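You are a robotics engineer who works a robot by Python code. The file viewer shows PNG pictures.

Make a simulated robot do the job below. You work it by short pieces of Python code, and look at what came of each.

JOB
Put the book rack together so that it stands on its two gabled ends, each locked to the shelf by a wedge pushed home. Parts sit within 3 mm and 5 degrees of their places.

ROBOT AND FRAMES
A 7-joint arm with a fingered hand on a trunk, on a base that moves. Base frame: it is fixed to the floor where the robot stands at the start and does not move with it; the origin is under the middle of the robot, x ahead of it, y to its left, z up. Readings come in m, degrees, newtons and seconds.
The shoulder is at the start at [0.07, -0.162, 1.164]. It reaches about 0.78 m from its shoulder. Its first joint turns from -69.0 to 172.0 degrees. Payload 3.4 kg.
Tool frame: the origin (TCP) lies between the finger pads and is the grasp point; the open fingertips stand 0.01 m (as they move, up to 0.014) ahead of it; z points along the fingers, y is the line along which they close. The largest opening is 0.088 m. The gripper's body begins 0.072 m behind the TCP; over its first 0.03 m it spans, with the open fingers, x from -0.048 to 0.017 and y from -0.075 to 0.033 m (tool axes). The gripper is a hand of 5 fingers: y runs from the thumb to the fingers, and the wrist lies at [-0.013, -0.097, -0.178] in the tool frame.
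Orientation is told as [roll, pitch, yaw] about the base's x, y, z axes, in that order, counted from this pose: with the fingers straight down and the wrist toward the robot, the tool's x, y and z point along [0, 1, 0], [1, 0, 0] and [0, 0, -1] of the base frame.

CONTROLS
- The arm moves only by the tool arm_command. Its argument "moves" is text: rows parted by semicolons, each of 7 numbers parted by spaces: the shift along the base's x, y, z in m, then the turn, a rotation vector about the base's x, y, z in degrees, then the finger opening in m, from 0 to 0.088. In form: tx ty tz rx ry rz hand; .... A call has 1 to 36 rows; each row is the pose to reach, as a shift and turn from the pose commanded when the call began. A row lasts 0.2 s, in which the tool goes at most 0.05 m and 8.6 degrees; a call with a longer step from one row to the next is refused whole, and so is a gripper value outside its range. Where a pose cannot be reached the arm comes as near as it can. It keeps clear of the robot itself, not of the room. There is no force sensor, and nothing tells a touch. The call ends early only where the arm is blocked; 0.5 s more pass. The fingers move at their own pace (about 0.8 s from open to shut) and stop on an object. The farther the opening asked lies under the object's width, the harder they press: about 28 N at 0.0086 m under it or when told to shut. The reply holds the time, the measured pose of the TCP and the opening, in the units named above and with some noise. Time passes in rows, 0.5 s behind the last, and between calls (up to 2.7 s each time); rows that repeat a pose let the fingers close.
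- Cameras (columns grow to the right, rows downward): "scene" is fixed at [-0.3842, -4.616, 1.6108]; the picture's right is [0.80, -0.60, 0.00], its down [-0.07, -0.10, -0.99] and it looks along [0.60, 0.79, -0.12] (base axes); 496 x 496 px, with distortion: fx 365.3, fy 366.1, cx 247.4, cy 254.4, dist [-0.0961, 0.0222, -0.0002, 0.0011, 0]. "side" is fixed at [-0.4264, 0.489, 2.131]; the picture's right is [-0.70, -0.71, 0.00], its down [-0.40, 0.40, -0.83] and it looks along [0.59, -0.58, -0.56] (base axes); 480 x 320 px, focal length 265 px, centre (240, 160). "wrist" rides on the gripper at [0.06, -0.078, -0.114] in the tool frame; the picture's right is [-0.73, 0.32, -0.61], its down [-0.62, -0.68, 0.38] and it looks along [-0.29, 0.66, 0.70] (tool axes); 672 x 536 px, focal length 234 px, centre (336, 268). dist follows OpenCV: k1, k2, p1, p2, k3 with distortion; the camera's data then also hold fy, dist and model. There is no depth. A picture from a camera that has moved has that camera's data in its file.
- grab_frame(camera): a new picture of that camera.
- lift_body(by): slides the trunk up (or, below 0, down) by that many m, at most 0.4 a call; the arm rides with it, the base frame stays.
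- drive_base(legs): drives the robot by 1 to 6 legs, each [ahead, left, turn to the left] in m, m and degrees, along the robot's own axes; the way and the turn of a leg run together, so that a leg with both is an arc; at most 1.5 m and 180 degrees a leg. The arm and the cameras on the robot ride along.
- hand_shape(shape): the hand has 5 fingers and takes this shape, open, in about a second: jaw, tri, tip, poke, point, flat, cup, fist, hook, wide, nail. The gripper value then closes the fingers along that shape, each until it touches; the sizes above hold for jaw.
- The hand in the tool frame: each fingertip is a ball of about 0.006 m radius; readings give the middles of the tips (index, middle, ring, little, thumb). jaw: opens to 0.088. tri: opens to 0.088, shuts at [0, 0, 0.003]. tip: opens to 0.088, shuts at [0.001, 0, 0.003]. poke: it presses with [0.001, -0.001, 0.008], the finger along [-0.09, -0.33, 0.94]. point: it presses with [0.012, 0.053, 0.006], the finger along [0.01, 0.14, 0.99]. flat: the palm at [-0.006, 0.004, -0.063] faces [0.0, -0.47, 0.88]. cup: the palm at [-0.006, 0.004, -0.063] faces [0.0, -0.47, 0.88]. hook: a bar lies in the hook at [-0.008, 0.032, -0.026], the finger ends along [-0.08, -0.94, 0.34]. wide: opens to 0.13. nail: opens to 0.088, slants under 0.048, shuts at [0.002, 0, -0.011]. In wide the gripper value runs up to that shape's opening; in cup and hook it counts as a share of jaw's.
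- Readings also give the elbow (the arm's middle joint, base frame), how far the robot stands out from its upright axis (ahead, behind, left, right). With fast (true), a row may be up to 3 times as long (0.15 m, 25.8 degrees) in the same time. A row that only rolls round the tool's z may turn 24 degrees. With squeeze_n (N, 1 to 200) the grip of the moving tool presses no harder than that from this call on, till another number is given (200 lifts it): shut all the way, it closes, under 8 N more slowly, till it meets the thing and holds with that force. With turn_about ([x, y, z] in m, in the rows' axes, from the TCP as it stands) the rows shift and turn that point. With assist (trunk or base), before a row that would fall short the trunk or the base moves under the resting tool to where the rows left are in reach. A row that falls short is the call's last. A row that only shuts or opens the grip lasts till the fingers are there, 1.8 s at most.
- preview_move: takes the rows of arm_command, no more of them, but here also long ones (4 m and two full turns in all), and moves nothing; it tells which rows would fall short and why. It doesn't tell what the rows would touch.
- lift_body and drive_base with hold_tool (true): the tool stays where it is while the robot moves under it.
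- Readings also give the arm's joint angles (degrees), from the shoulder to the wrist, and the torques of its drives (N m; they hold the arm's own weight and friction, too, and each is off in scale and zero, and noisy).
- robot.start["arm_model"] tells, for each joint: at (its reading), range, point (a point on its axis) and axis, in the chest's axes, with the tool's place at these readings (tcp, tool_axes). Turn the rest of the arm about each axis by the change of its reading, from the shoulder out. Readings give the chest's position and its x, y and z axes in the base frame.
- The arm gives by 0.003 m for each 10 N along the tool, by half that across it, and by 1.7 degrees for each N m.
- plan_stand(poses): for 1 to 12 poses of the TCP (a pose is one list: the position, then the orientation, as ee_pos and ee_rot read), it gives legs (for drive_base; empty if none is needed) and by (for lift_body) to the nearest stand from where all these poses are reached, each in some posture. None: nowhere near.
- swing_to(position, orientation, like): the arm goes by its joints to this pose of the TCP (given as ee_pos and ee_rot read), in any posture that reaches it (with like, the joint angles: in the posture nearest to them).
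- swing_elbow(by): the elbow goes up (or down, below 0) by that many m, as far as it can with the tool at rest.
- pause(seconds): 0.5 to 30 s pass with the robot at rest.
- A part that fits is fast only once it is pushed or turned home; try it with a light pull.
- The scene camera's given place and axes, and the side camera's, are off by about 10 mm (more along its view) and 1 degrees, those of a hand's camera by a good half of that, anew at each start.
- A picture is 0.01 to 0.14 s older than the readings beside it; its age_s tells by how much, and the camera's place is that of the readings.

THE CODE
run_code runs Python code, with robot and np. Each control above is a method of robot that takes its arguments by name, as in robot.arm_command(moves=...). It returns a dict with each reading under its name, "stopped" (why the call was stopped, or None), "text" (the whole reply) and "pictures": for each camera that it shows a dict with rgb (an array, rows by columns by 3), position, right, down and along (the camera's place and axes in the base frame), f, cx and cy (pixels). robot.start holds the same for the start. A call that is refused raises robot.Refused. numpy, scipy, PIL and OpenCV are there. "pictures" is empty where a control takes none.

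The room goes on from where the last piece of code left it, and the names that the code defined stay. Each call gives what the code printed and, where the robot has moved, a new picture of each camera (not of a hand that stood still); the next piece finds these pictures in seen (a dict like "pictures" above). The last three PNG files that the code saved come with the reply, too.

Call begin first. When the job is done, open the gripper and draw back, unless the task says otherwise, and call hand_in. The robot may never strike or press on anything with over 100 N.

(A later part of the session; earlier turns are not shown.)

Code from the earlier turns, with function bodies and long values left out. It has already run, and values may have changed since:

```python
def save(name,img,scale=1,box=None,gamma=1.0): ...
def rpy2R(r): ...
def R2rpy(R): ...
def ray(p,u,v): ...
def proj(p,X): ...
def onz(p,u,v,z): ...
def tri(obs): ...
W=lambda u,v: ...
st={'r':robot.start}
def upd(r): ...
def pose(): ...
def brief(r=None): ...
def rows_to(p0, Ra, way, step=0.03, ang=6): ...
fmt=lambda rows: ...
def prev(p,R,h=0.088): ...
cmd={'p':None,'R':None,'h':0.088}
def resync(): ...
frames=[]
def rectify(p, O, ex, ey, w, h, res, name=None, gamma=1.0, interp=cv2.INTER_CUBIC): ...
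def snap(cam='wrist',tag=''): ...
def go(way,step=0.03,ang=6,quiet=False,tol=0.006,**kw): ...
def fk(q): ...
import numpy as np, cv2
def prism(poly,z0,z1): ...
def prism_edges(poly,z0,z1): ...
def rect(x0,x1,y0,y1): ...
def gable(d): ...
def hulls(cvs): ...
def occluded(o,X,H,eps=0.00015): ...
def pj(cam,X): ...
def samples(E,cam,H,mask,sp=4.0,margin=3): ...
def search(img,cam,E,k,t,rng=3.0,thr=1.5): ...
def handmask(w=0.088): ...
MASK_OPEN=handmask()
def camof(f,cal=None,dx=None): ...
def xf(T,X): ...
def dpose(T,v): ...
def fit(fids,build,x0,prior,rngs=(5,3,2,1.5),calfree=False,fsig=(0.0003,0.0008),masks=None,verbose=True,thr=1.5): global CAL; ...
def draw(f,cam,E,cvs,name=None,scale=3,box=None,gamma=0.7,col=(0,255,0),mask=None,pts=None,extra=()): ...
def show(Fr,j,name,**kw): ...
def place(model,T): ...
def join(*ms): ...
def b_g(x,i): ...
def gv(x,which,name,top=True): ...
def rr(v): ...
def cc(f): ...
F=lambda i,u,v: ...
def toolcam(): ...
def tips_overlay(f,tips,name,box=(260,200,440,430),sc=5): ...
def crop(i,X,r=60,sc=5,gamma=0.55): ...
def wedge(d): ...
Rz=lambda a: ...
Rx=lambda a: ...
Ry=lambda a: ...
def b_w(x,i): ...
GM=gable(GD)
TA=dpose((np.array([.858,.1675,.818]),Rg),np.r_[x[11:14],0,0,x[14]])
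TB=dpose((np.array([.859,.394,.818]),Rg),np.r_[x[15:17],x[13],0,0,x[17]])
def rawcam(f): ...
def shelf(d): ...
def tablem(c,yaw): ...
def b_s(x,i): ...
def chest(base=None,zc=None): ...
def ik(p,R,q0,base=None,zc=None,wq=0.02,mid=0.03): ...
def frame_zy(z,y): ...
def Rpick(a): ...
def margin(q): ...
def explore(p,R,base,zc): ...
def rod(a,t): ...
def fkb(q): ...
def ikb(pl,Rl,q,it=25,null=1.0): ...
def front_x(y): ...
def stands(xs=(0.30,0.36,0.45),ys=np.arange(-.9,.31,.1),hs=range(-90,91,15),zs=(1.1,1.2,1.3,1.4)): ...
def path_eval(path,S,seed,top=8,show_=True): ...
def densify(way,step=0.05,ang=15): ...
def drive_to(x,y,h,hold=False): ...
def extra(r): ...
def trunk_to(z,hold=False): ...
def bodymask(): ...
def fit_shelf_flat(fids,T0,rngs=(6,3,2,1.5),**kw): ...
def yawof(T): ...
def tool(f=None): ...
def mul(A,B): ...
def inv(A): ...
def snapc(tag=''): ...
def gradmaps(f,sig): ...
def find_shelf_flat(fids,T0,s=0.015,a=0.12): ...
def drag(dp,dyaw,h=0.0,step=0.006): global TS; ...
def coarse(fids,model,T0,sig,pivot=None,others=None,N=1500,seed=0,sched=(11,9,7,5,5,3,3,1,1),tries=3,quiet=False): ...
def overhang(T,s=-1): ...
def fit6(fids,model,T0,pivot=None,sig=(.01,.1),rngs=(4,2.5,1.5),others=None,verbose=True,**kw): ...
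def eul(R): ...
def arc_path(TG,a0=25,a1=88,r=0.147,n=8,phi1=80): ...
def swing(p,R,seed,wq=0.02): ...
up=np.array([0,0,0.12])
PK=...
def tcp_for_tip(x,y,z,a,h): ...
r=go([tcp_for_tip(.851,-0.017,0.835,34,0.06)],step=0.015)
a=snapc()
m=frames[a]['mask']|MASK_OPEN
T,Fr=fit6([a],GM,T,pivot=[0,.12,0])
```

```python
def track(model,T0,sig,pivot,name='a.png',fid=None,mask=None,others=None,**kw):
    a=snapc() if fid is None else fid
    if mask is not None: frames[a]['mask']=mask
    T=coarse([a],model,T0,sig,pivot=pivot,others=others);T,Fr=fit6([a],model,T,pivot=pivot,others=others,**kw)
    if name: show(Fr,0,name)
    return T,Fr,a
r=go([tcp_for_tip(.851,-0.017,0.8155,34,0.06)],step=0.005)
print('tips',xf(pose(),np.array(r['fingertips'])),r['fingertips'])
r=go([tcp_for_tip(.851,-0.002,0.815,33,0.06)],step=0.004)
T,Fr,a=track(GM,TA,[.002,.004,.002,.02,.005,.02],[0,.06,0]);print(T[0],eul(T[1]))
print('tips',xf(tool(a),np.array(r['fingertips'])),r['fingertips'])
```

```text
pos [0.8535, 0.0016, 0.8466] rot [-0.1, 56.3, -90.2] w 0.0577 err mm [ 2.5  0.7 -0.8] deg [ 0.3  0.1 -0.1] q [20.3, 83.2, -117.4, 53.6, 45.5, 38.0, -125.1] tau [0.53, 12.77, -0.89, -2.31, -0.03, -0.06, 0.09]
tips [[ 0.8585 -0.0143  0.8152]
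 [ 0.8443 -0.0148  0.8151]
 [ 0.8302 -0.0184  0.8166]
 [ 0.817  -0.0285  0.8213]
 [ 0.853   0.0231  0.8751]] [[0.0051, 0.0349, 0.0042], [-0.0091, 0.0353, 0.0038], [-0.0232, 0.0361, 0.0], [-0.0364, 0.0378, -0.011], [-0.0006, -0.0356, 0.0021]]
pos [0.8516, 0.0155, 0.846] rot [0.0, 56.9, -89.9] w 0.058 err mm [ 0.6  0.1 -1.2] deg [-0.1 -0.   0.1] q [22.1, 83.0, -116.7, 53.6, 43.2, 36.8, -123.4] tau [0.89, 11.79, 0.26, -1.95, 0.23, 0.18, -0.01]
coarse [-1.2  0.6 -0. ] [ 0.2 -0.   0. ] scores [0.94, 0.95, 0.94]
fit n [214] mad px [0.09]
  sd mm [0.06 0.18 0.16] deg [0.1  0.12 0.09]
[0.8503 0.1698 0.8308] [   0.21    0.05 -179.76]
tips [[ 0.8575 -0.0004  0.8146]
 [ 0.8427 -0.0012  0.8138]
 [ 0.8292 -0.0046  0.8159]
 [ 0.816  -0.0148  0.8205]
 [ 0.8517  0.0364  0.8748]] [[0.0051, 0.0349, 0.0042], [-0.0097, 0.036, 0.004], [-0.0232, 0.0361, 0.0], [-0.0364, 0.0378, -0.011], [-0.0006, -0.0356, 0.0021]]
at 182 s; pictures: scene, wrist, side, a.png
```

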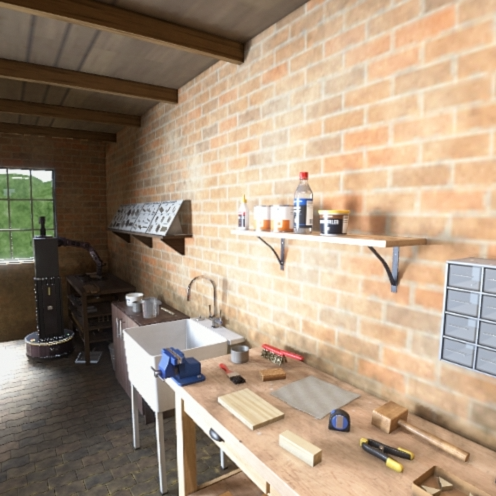

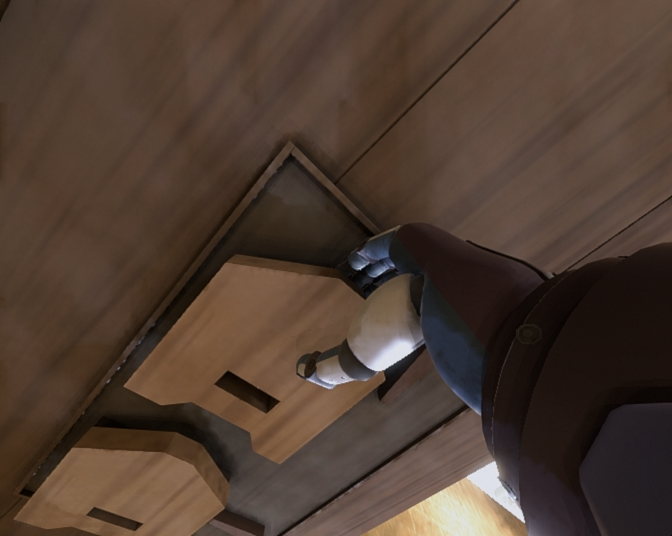

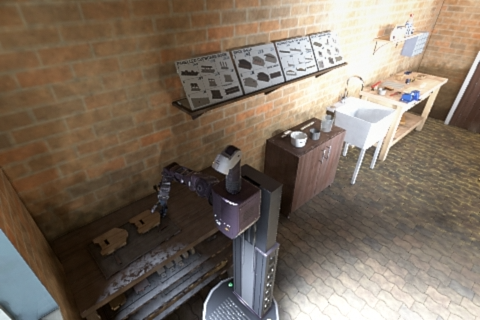

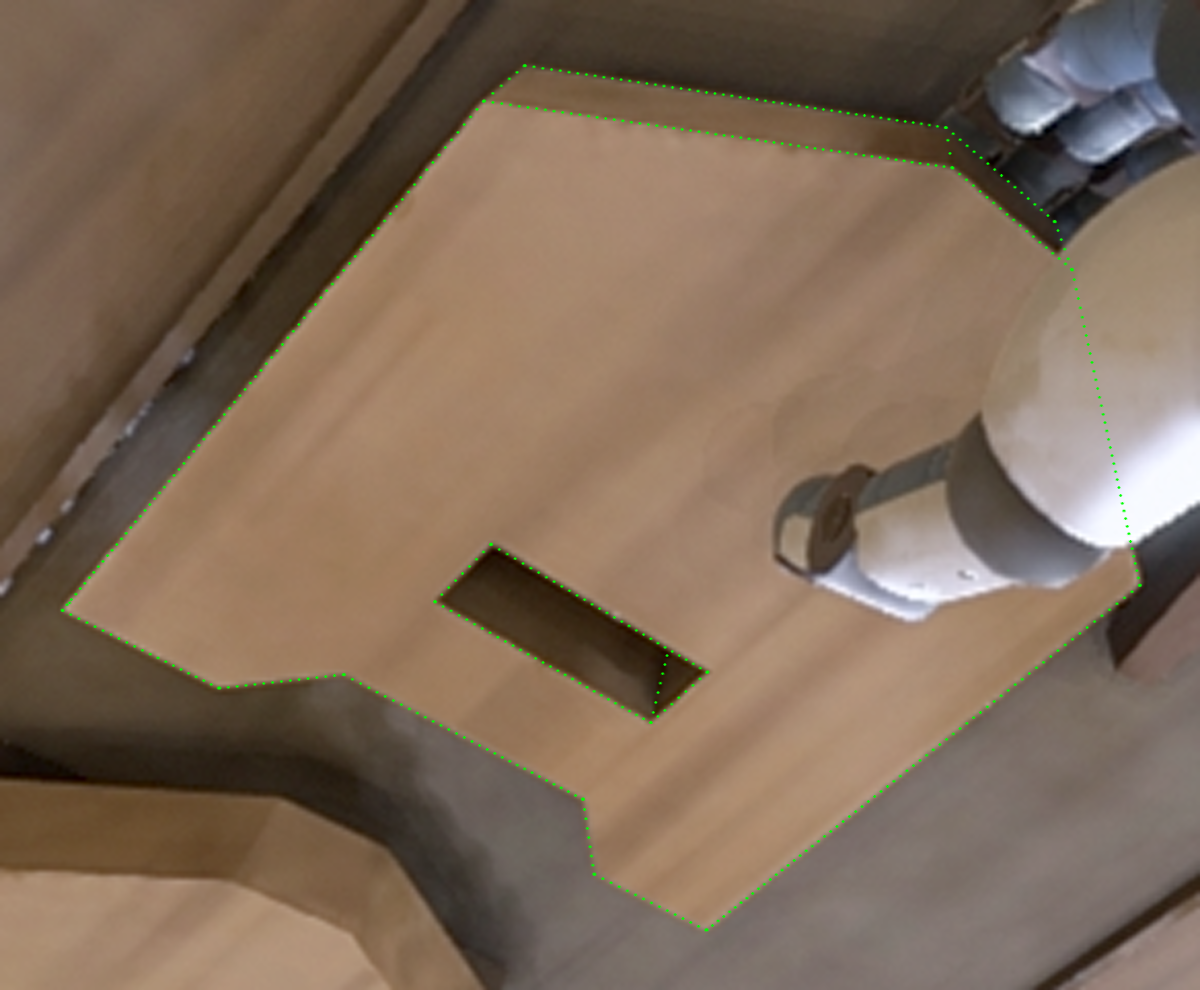

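```python
r=go([tcp_for_tip(.851,0.014,0.815,29,0.06)],step=0.004,ang=2)
T,Fr,a=track(GM,T,[.002,.004,.002,.02,.005,.02],[0,.06,0],None);print(T[0],eul(T[1]))
print('tips',xf(tool(a),np.array(r['fingertips'])),r['fingertips'])
r=go([tcp_for_tip(.851,0.018,0.836,27,0.06)],step=0.004,ang=2)
def rot_about(T,P,R): P=np.array(P);return (P+R@(T[0]-P),R@T[1])
T,Fr,a=track(GM,rot_about(T,[.85,.11,.822],Rx(-12)),[.003,.005,.003,.05,.02,.03],[0,.06,0]);print(T[0],eul(T[1]))
print('tips',xf(tool(a),np.array(r['fingertips'])),'in gable',xf(mul(inv(T),tool(a)),np.array(r['fingertips'])))
```

```text
pos [0.8516, 0.0275, 0.8481] rot [-0.3, 60.9, -90.3] w 0.0579 err mm [ 0.6 -1.6 -0.3] deg [-0.1  0.1 -0. ] q [19.8, 81.5, -114.9, 51.3, 48.4, 40.0, -126.7] tau [0.97, 10.95, 0.95, -2.42, 0.34, 0.35, -0.04]
coarse [ 1.  -7.3 -0.1] [-0.2  0.1 -0. ] scores [0.92, 0.92, 0.92]
fit n [206] mad px [0.09]
  sd mm [0.07 0.19 0.16] deg [0.1  0.12 0.09]
[0.849  0.1776 0.8305] [   0.29    0.13 -179.5 ]
tips [[ 0.857   0.0124  0.8137]
 [ 0.8429  0.015   0.8142]
 [ 0.8288  0.01    0.8157]
 [ 0.8156 -0.0004  0.8196]
 [ 0.8515  0.0467  0.8773]] [[0.0051, 0.0366, 0.003], [-0.009, 0.035, 0.0051], [-0.0232, 0.0361, 0.0], [-0.0364, 0.0378, -0.011], [-0.0006, -0.0356, 0.0021]]
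pos [0.8518, 0.0322, 0.868] rot [-0.2, 63.2, -90.2] w 0.0574 err mm [ 0.8  0.3 -1.9] deg [ 0.2  0.1 -0. ] q [20.6, 85.6, -113.2, 56.7, 49.1, 39.4, -129.7] tau [0.26, 12.97, 0.32, -3.02, 0.25, 0.32, 0.03]
coarse [ 0.2 -1.4  2.7] [-1.5 -0.2  0.4] scores [0.89, 0.92, 0.9]
fit n [171] mad px [0.07]
  sd mm [0.09 0.39 0.25] deg [0.11 0.15 0.12]
[0.8485 0.181  0.8198] [  10.56   -0.03 -179.15]
tips [[0.8569 0.0196 0.8348]
 [0.8432 0.0176 0.8341]
 [0.8285 0.016  0.8352]
 [0.8153 0.0054 0.8386]
 [0.8512 0.0501 0.8982]] in gable [[-0.0059  0.1615 -0.0148]
 [ 0.0078  0.1631 -0.0159]
 [ 0.0225  0.1647 -0.0151]
 [ 0.0359  0.1756 -0.0136]
 [-0.0007  0.143   0.0531]]
at 185 s; pictures: scene, wrist, side, a.png
```

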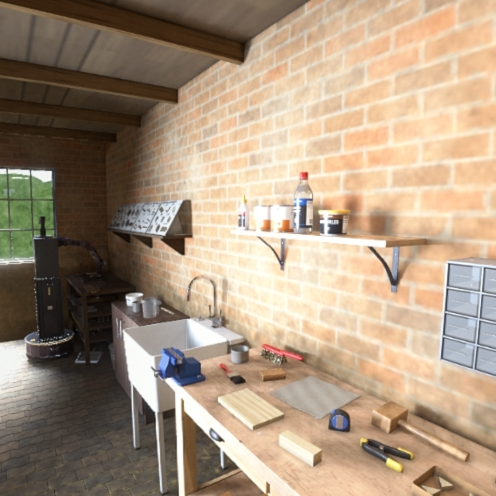

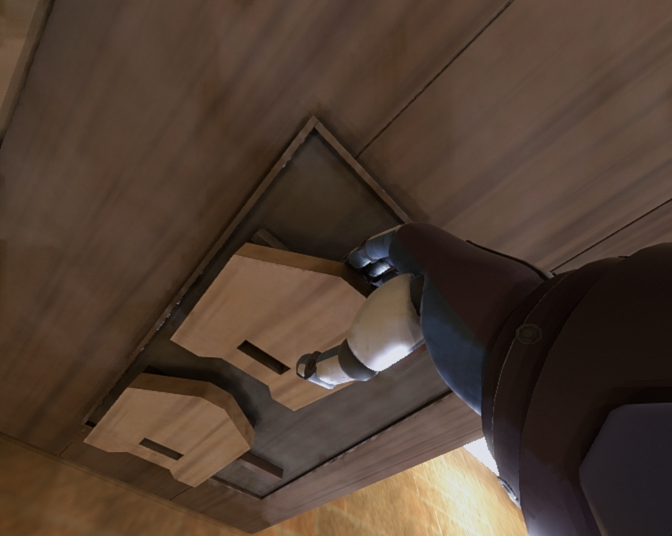

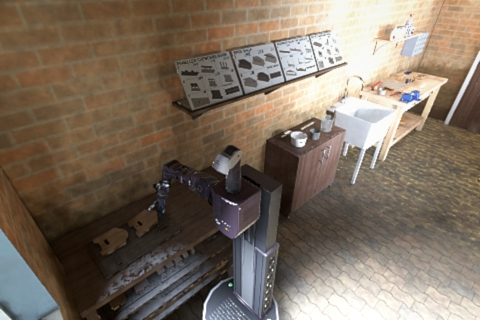

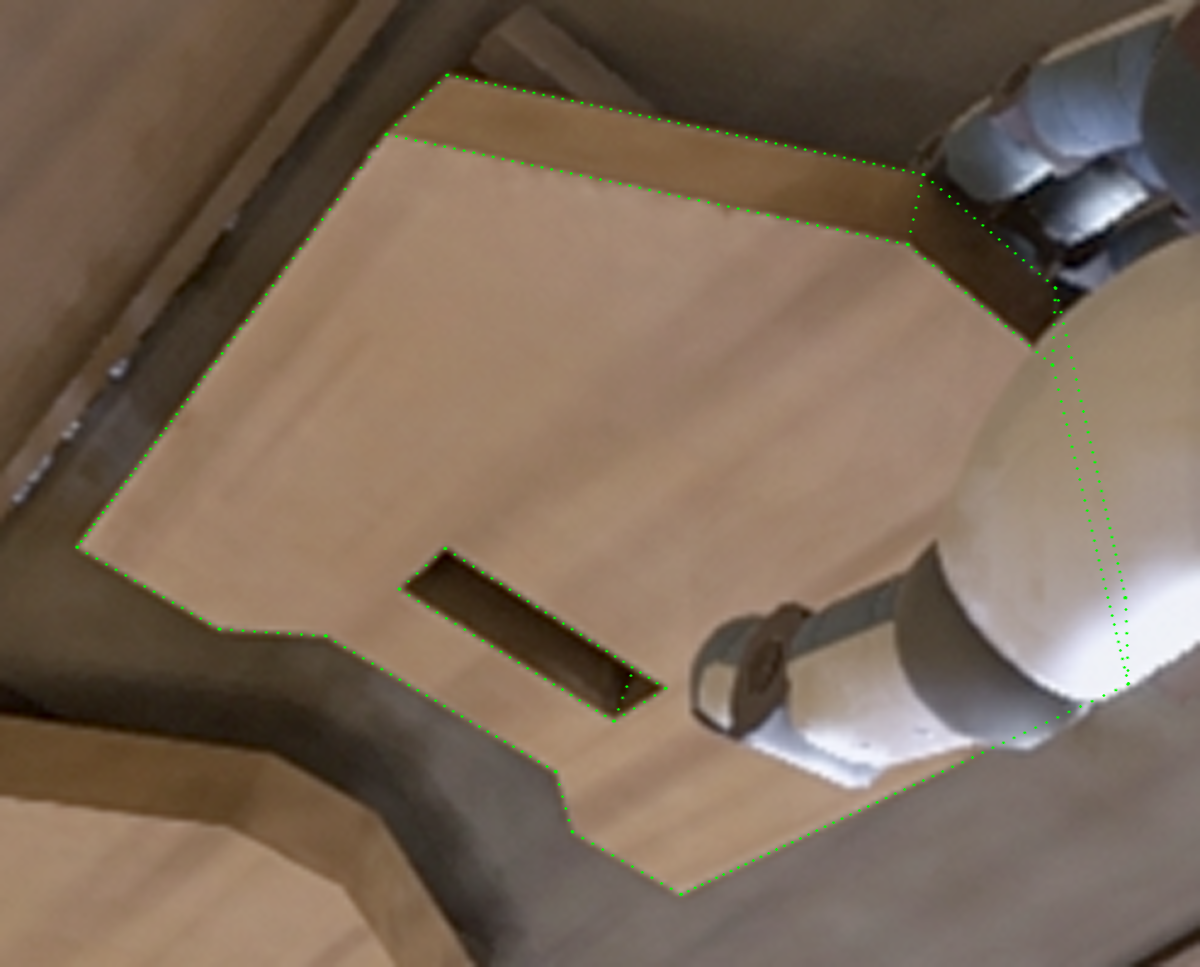

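```python
def rep(T,a):
    print(T[0],eul(T[1]),'rel',eul(T[1].T@tool(a)[1]));print(' tips in gable',np.round(xf(mul(inv(T),tool(a)),np.array(st['r']['fingertips']))*1000,1).tolist())
r=go([tcp_for_tip(.851,0.020,0.843,26,0.06),tcp_for_tip(.851,0.038,0.841,25,0.06)],step=0.004,ang=2)
T,Fr,a=track(GM,rot_about(T,[.85,.11,.822],Rx(-5)),[.003,.007,.003,.05,.02,.03],[0,.06,0]);rep(T,a)
```

```text
pos [0.852, 0.0504, 0.8725] rot [-0.4, 65.0, -90.3] w 0.0588 err mm [ 1.  -0.3 -2.8] deg [0.  0.2 0.1] q [22.1, 85.8, -111.6, 56.5, 47.1, 38.9, -128.1] tau [1.46, 13.16, 0.75, -3.1, 0.27, 0.32, 0.04]
coarse [ -0.1 -17.1   3.5] [-1.4  0.  -0.6] scores [0.93, 0.92, 0.92]
fit n [146] mad px [0.07]
  sd mm [0.1  0.58 0.34] deg [0.14 0.16 0.14]
[0.8491 0.1986 0.8144] [  13.9     0.16 -179.67] rel [-101.06    0.37  179.83]
 tips in gable [[-8.0, 160.6, -14.7], [6.2, 162.6, -14.5], [20.3, 164.1, -15.2], [34.1, 175.5, -13.3], [-2.2, 148.7, 56.0]]
at 187 s; pictures: scene, wrist, side, a.png
```

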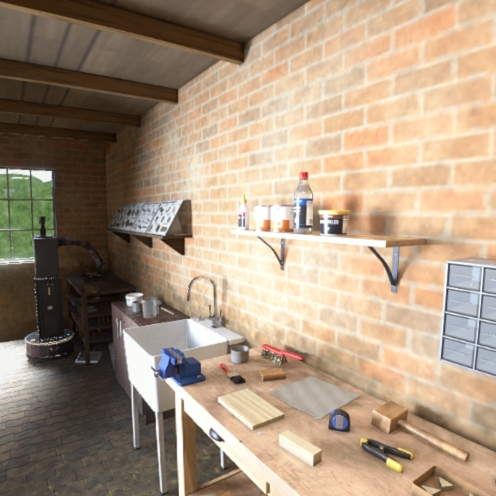

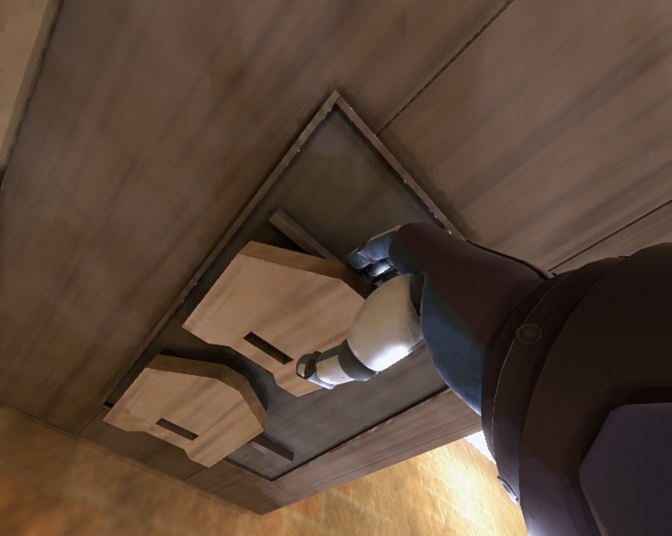

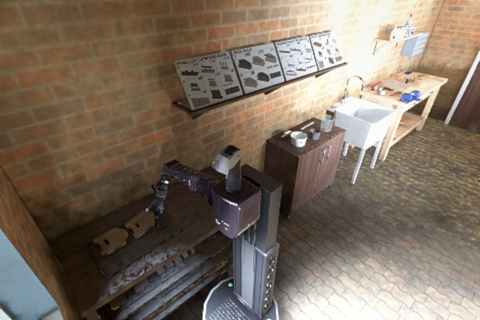

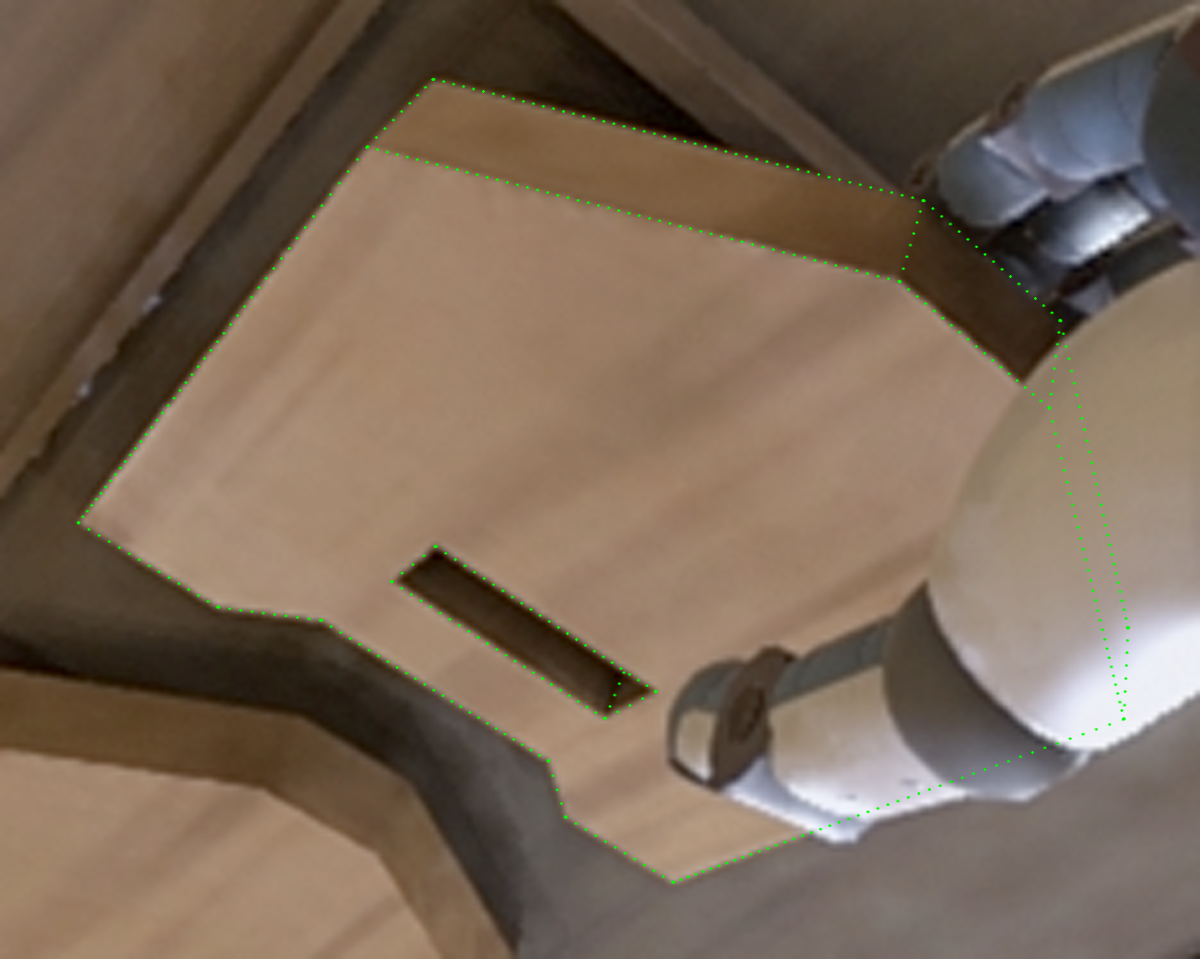

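```python
r=go([tcp_for_tip(.851,0.040,0.8355,28,0.06)],step=0.002,ang=1)
T,Fr,a=track(GM,T,[.002,.003,.002,.03,.02,.02],[0,.0,0],None);rep(T,a)
r=go([tcp_for_tip(.851,0.058,0.8315,30,0.06)],step=0.003,ang=1)
T,Fr,a=track(GM,T,[.003,.008,.003,.04,.02,.03],[0,.0,0]);rep(T,a);print(xf(tool(a),np.array(r['fingertips'])))
```

```text
pos [0.853, 0.0534, 0.867] rot [-0.3, 62.0, -90.3] w 0.058 err mm [ 2.  -1.1 -2.1] deg [ 0.   0.1 -0. ] q [24.6, 85.5, -111.6, 56.2, 39.8, 35.7, -122.2] tau [1.68, 13.93, 0.84, -2.67, 0.31, 0.27, -0.02]
coarse [-0.6 -1.9  1.2] [-1.7 -0.   0.2] scores [0.9, 0.91, 0.9]
fit n [170] mad px [0.09]
  sd mm [0.18 0.38 0.19] deg [0.11 0.15 0.12]
[0.85   0.2014 0.8147] [  12.11    0.24 -179.65] rel [-105.92    0.42  179.69]
 tips in gable [[-6.5, 162.2, -15.3], [6.4, 162.9, -15.3], [20.5, 164.4, -15.8], [34.4, 175.7, -13.0], [-2.1, 143.1, 53.7]]
pos [0.8529, 0.0722, 0.8625] rot [-0.3, 59.9, -90.1] w 0.0593 err mm [ 1.9 -1.5 -2.1] deg [-0.1  0.2  0.2] q [29.6, 84.7, -111.6, 55.1, 28.4, 32.5, -112.4] tau [2.34, 11.87, 1.06, -2.1, 0.21, 0.05, 0.06]
coarse [  1.8 -18.8   3.4] [-0.7 -0.   0.7] scores [0.89, 0.89, 0.89]
fit n [177] mad px [0.08]
  sd mm [0.17 0.32 0.18] deg [0.11 0.15 0.11]
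[0.8477 0.2209 0.8144] [  11.1     0.08 -178.9 ] rel [-109.      0.43  179.05]
 tips in gable [[-7.2, 162.2, -16.2], [7.5, 163.4, -14.6], [20.5, 165.7, -16.2], [34.5, 176.6, -12.8], [-2.4, 141.0, 52.0]]
[[0.858  0.0588 0.8297]
 [0.8433 0.0576 0.8316]
 [0.8304 0.0548 0.8304]
 [0.8166 0.0445 0.8358]
 [0.8525 0.0927 0.8926]]
at 190 s; pictures: scene, wrist, side, a.png
```

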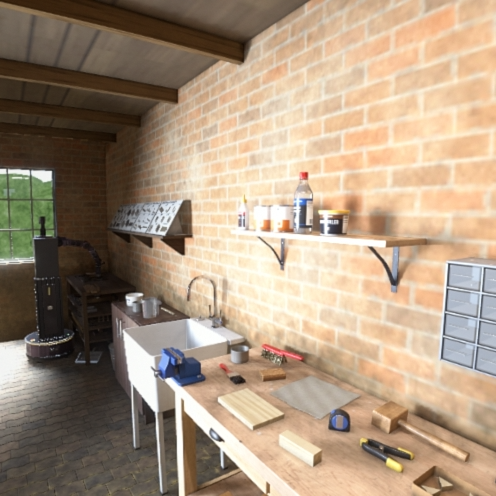

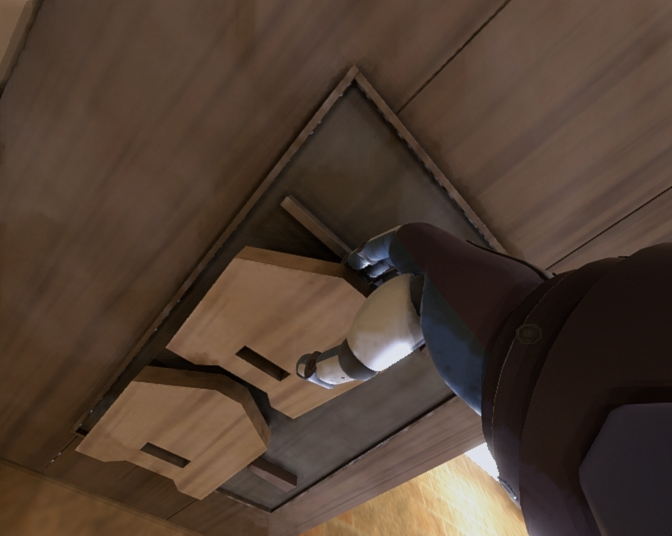

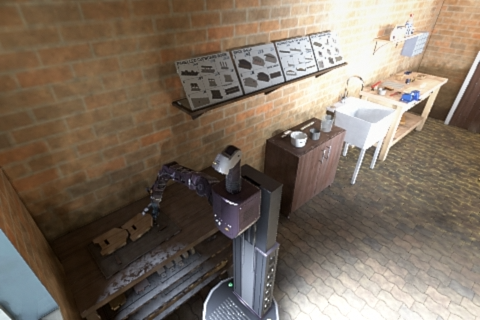

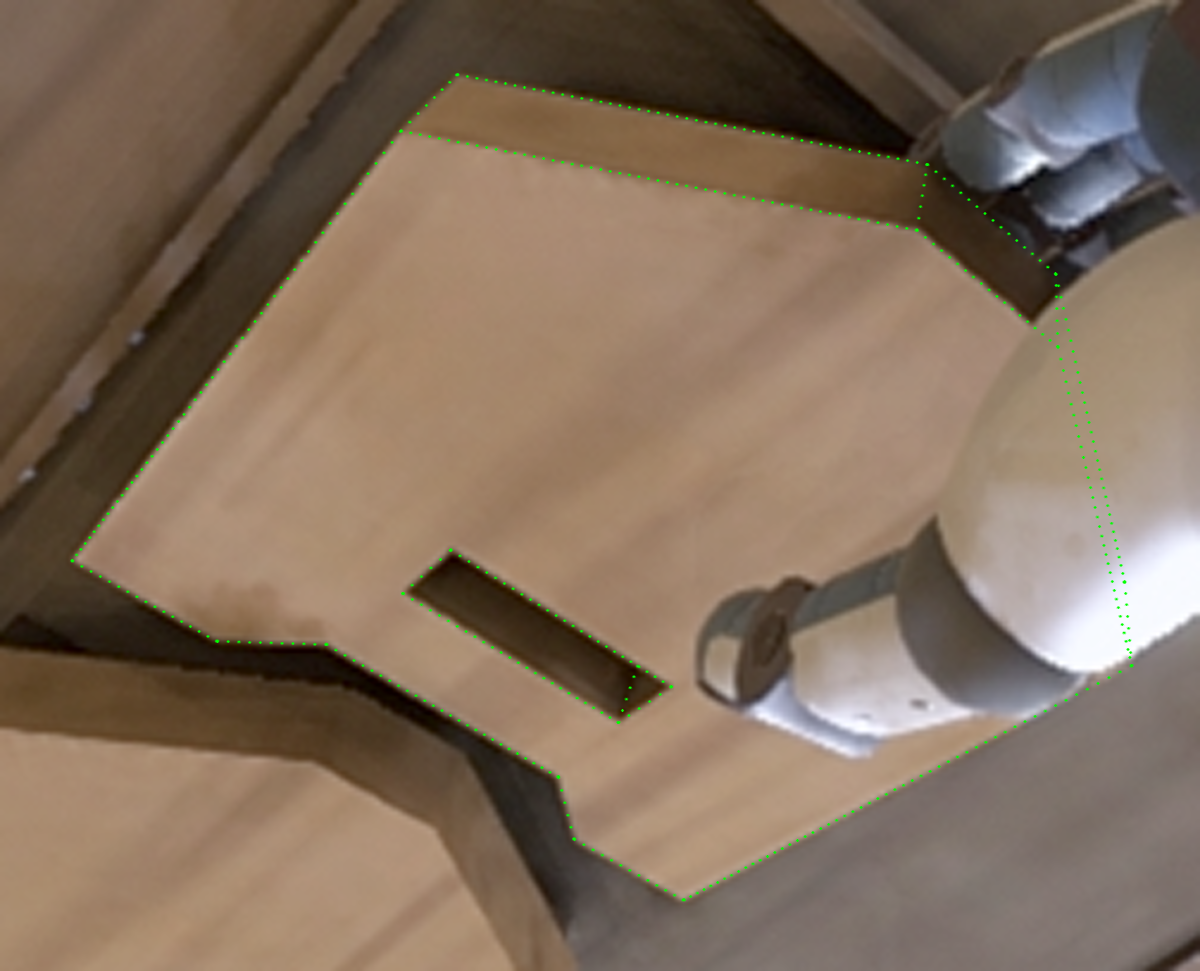

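```python
r=go([tcp_for_tip(.851,0.054,0.842,26,0.06),tcp_for_tip(.851,0.054,0.854,24,0.036)],step=0.003,ang=1)
T,Fr,a=track(GM,rot_about(T,xf(T,np.array([0,0,-.009])),Rx(-7)),[.003,.005,.003,.05,.02,.03],[0,.0,0],None);rep(T,a)
# put TCP on the gable's mid-plane, then shut
pt=xf(inv(T),tool(a)[0]);print('tcp in gable',pt)
r=go([(cmd['p']-T[1][:,2]*pt[2]*0.5,cmd['R'],0.026,2),(cmd['p']-T[1][:,2]*pt[2]*0.5,cmd['R'],0.0,4)],step=0.003)
T,Fr,a=track(GM,T,[.003,.005,.003,.05,.05,.03],[0,.0,0]);rep(T,a);print(r['fingertips'])
```

```text
pos [0.8524, 0.0618, 0.875] rot [-0.6, 66.1, -90.6] w 0.0295 err mm [ 1.4  0.6 -2.6] deg [ 0.1  0.2 -0.1] q [22.5, 85.6, -110.1, 56.1, 46.0, 38.6, -127.2] tau [1.37, 14.1, 0.79, -2.59, 0.33, 0.28, -0.02]
coarse [ 1.4 -2.3 -0.8] [-0.6 -0.2  0.3] scores [0.93, 0.93, 0.93]
fit n [155] mad px [0.07]
  sd mm [0.24 0.42 0.17] deg [0.08 0.12 0.14]
[0.847  0.2235 0.8137] [  17.38    0.03 -178.92] rel [-96.54   0.61 179.01]
 tips in gable [[-7.7, 173.1, -12.8], [6.8, 172.8, -13.0], [20.4, 175.0, -16.9], [34.0, 184.8, -15.7], [-4.7, 174.0, 17.0]]
tcp in gable [-0.0027  0.1727  0.0101]
pos [0.8531, 0.0597, 0.8712] rot [-0.2, 66.1, -90.1] w 0.0176 err mm [ 2.1 -0.  -1.6] deg [0.1 0.1 0.1] q [21.6, 84.7, -110.2, 55.2, 47.3, 39.0, -128.0] tau [1.27, 13.98, 0.82, -2.96, 0.47, 0.25, 0.11]
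coarse [ 0.  -0.6 -0.8] [ 0.5 -0.4 -0.4] scores [0.92, 0.92, 0.93]
fit n [160] mad px [0.07]
  sd mm [0.23 0.37 0.16] deg [0.08 0.11 0.14]
[0.8478 0.2245 0.8139] [  17.38    0.07 -179.73] rel [-96.56   0.23 179.85]
 tips in gable [[-5.3, 172.8, -11.3], [5.2, 172.7, -12.7], [20.0, 175.6, -11.3], [31.7, 185.8, -8.3], [-4.6, 172.8, 12.8]]
[[0.0013, 0.0157, 0.0031], [-0.0092, 0.0171, 0.0033], [-0.024, 0.0161, 0.0003], [-0.0357, 0.0143, -0.0102], [0.0005, -0.0083, 0.0004]]
at 194 s; pictures: scene, wrist, side, a.png
```

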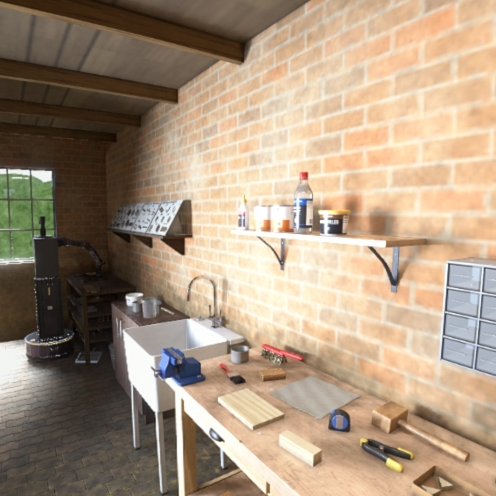

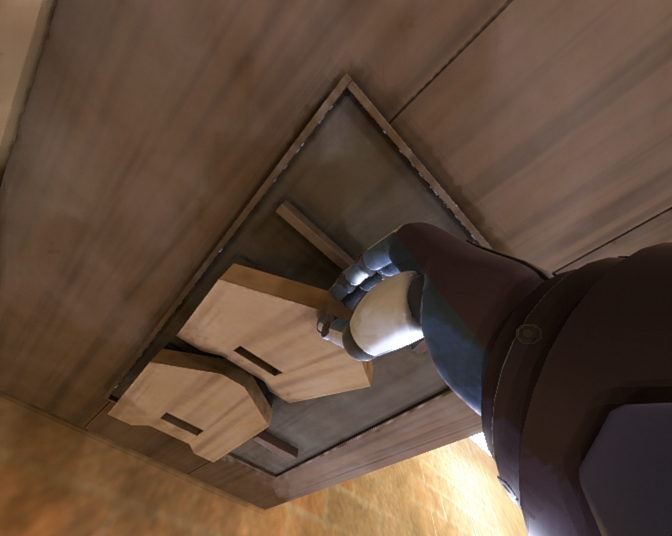

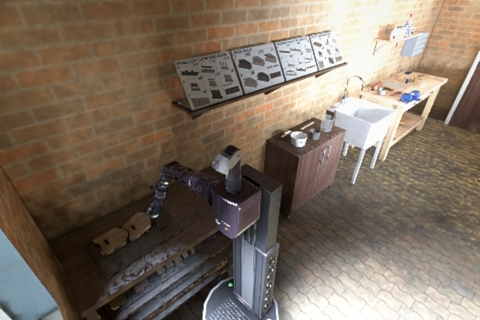

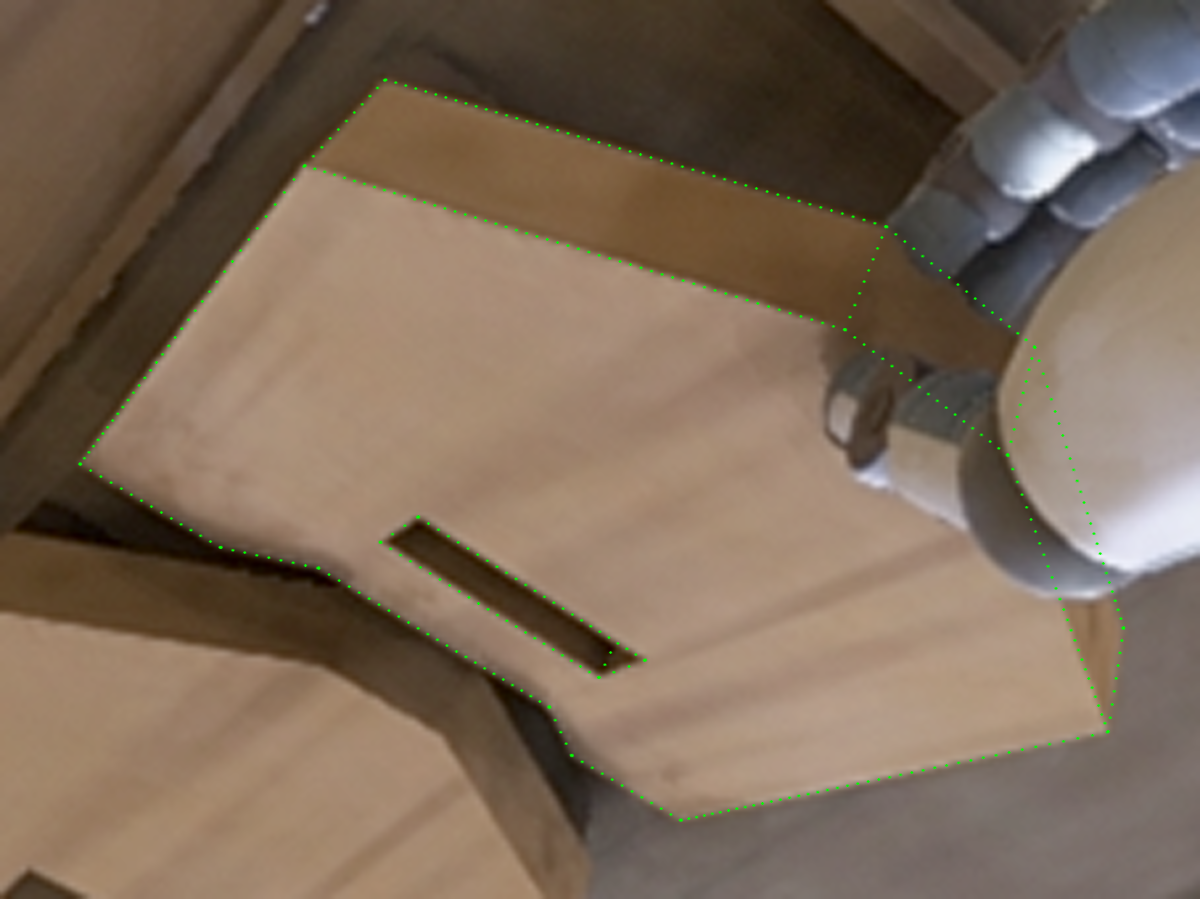

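```python
r=go([(cmd['p'],cmd['R'],0.030,3)])
print(r['fingertips'])
r=go([(cmd['p']-T[1][:,1]*0.016,Rpick(20),0.030)],step=0.002,ang=1)
T,Fr,a=track(GM,T,[.003,.007,.002,.04,.03,.03],[0,.0,0]);rep(T,a);print(r['fingertips'])
```

```text
pos [0.8532, 0.0595, 0.8712] rot [-0.6, 66.1, -90.6] w 0.0341 err mm [ 2.2 -0.2 -1.6] deg [ 0.1  0.2 -0.1] q [21.6, 84.7, -110.3, 55.1, 47.3, 39.2, -127.8] tau [1.31, 13.85, 0.7, -2.95, 0.33, 0.31, 0.0]
[[0.0057, 0.0232, 0.0031], [-0.0089, 0.0241, 0.0026], [-0.0226, 0.023, -0.0001], [-0.0347, 0.0223, -0.0098], [-0.0004, -0.0229, 0.0027]]
pos [0.8524, 0.0757, 0.8658] rot [-0.4, 69.8, -90.2] w 0.0321 err mm [ 1.4  0.7 -2.2] deg [-0.2  0.1  0.2] q [19.7, 81.5, -109.0, 51.0, 51.8, 42.2, -130.1] tau [2.09, 14.12, 0.94, -2.58, 0.45, 0.37, 0.02]
coarse [-0.1 -7.8  2.4] [-1.7  0.2  0.3] scores [0.94, 0.92, 0.92]
fit n [154] mad px [0.07]
  sd mm [0.24 0.41 0.17] deg [0.08 0.13 0.14]
[0.8486 0.2337 0.8146] [  15.11    0.05 -179.69] rel [-95.11   0.27 179.93]
 tips in gable [[-8.4, 165.7, -15.3], [5.0, 165.1, -15.0], [20.6, 166.8, -14.1], [31.3, 178.5, -12.8], [-3.2, 162.1, 30.9]]
[[0.005, 0.0235, 0.0032], [-0.0084, 0.0232, 0.0037], [-0.024, 0.0225, 0.002], [-0.0347, 0.0223, -0.0098], [-0.0004, -0.0229, 0.0027]]
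at 198 s; pictures: scene, wrist, side, a.png
```

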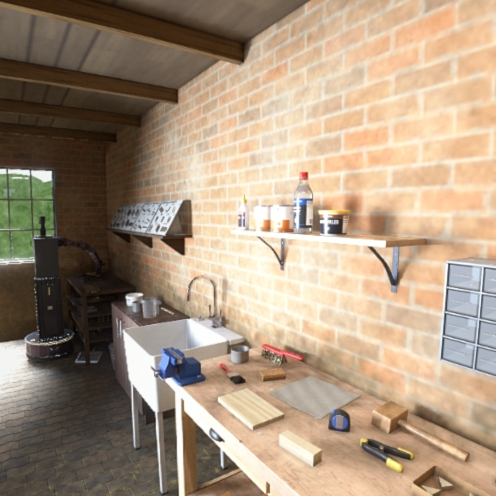

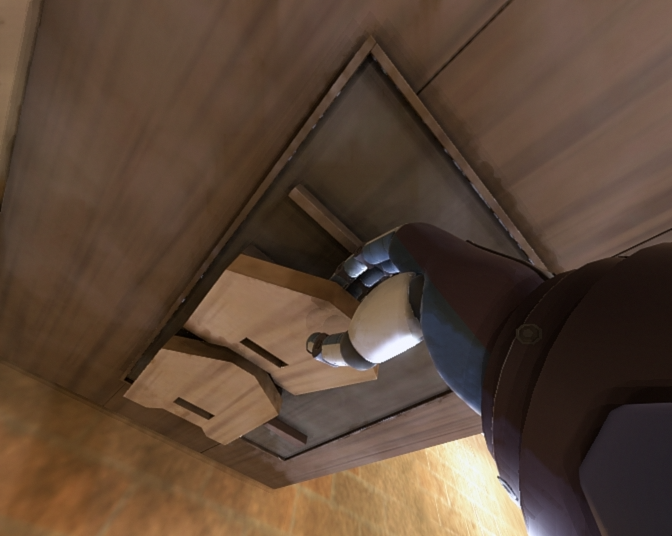

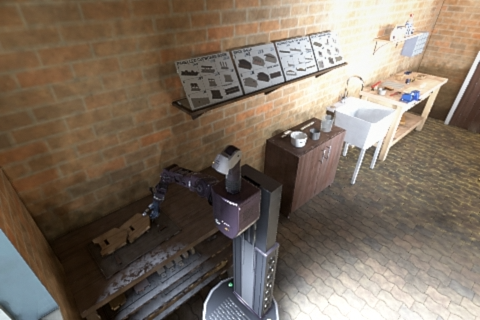

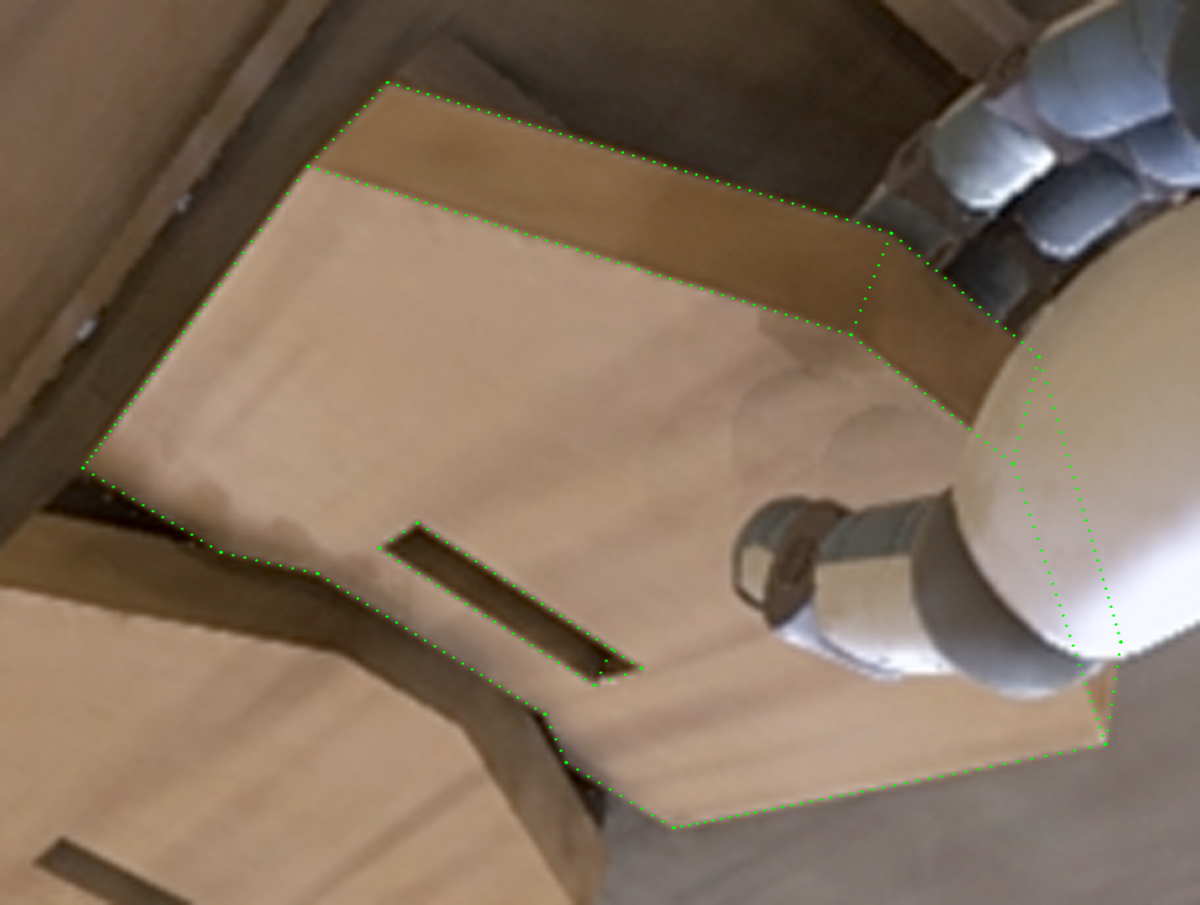

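```python
r=go([(cmd['p']-T[1][:,1]*0.015+[0,0,-0.001],Rpick(20),0.030)],step=0.002,ang=1)
T,Fr,a=track(GM,T,[.003,.007,.002,.04,.03,.03],[0,.0,0]);rep(T,a);print(r['fingertips'])
TB2,Fr2,_=track(GM,TB,[.002,.006,.001,.005,.005,.03],[0,.1,0],'b.png',fid=a,sig_=None) if False else track(GM,TB,[.002,.006,.001,.005,.005,.03],[0,.1,0],'b.png',fid=a);print(TB2[0],eul(TB2[1]),TB[0])
```

```text
pos [0.853, 0.0903, 0.8609] rot [-0.5, 69.8, -90.3] w 0.0297 err mm [ 2.1  0.8 -2.2] deg [-0.2  0.2  0.2] q [21.5, 79.8, -108.8, 48.7, 48.9, 41.1, -127.1] tau [1.8, 13.74, 1.18, -2.79, 0.5, 0.34, 0.02]
coarse [-0.  -0.2 -0.1] [-0.2  0.2 -0.5] scores [0.95, 0.95, 0.95]
fit n [163] mad px [0.07]
  sd mm [0.22 0.27 0.14] deg [0.08 0.1  0.13]
[0.8484 0.2341 0.8142] [  14.98    0.01 -179.88] rel [ -95.22    0.2  -179.91]
 tips in gable [[-8.8, 150.7, -15.1], [5.1, 149.6, -15.0], [19.8, 153.8, -14.1], [30.8, 163.2, -13.7], [-3.7, 146.6, 30.0]]
[[0.0049, 0.0224, 0.0027], [-0.009, 0.0222, 0.0038], [-0.0237, 0.0218, -0.0004], [-0.0347, 0.0223, -0.0098], [-0.0004, -0.0229, 0.0027]]
coarse [-1.7 -0.1 -0.6] [-0.  0.  0.] scores [0.87, 0.86, 0.87]
fit n [162] mad px [0.1]
  sd mm [0.16 0.54 0.29] deg [0.09 0.12 0.17]
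[0.8498 0.3938 0.8303] [   0.14    0.02 -179.79] [0.8485 0.3935 0.8312]
at 200 s; pictures: scene, wrist, side, a.png, b.png
```

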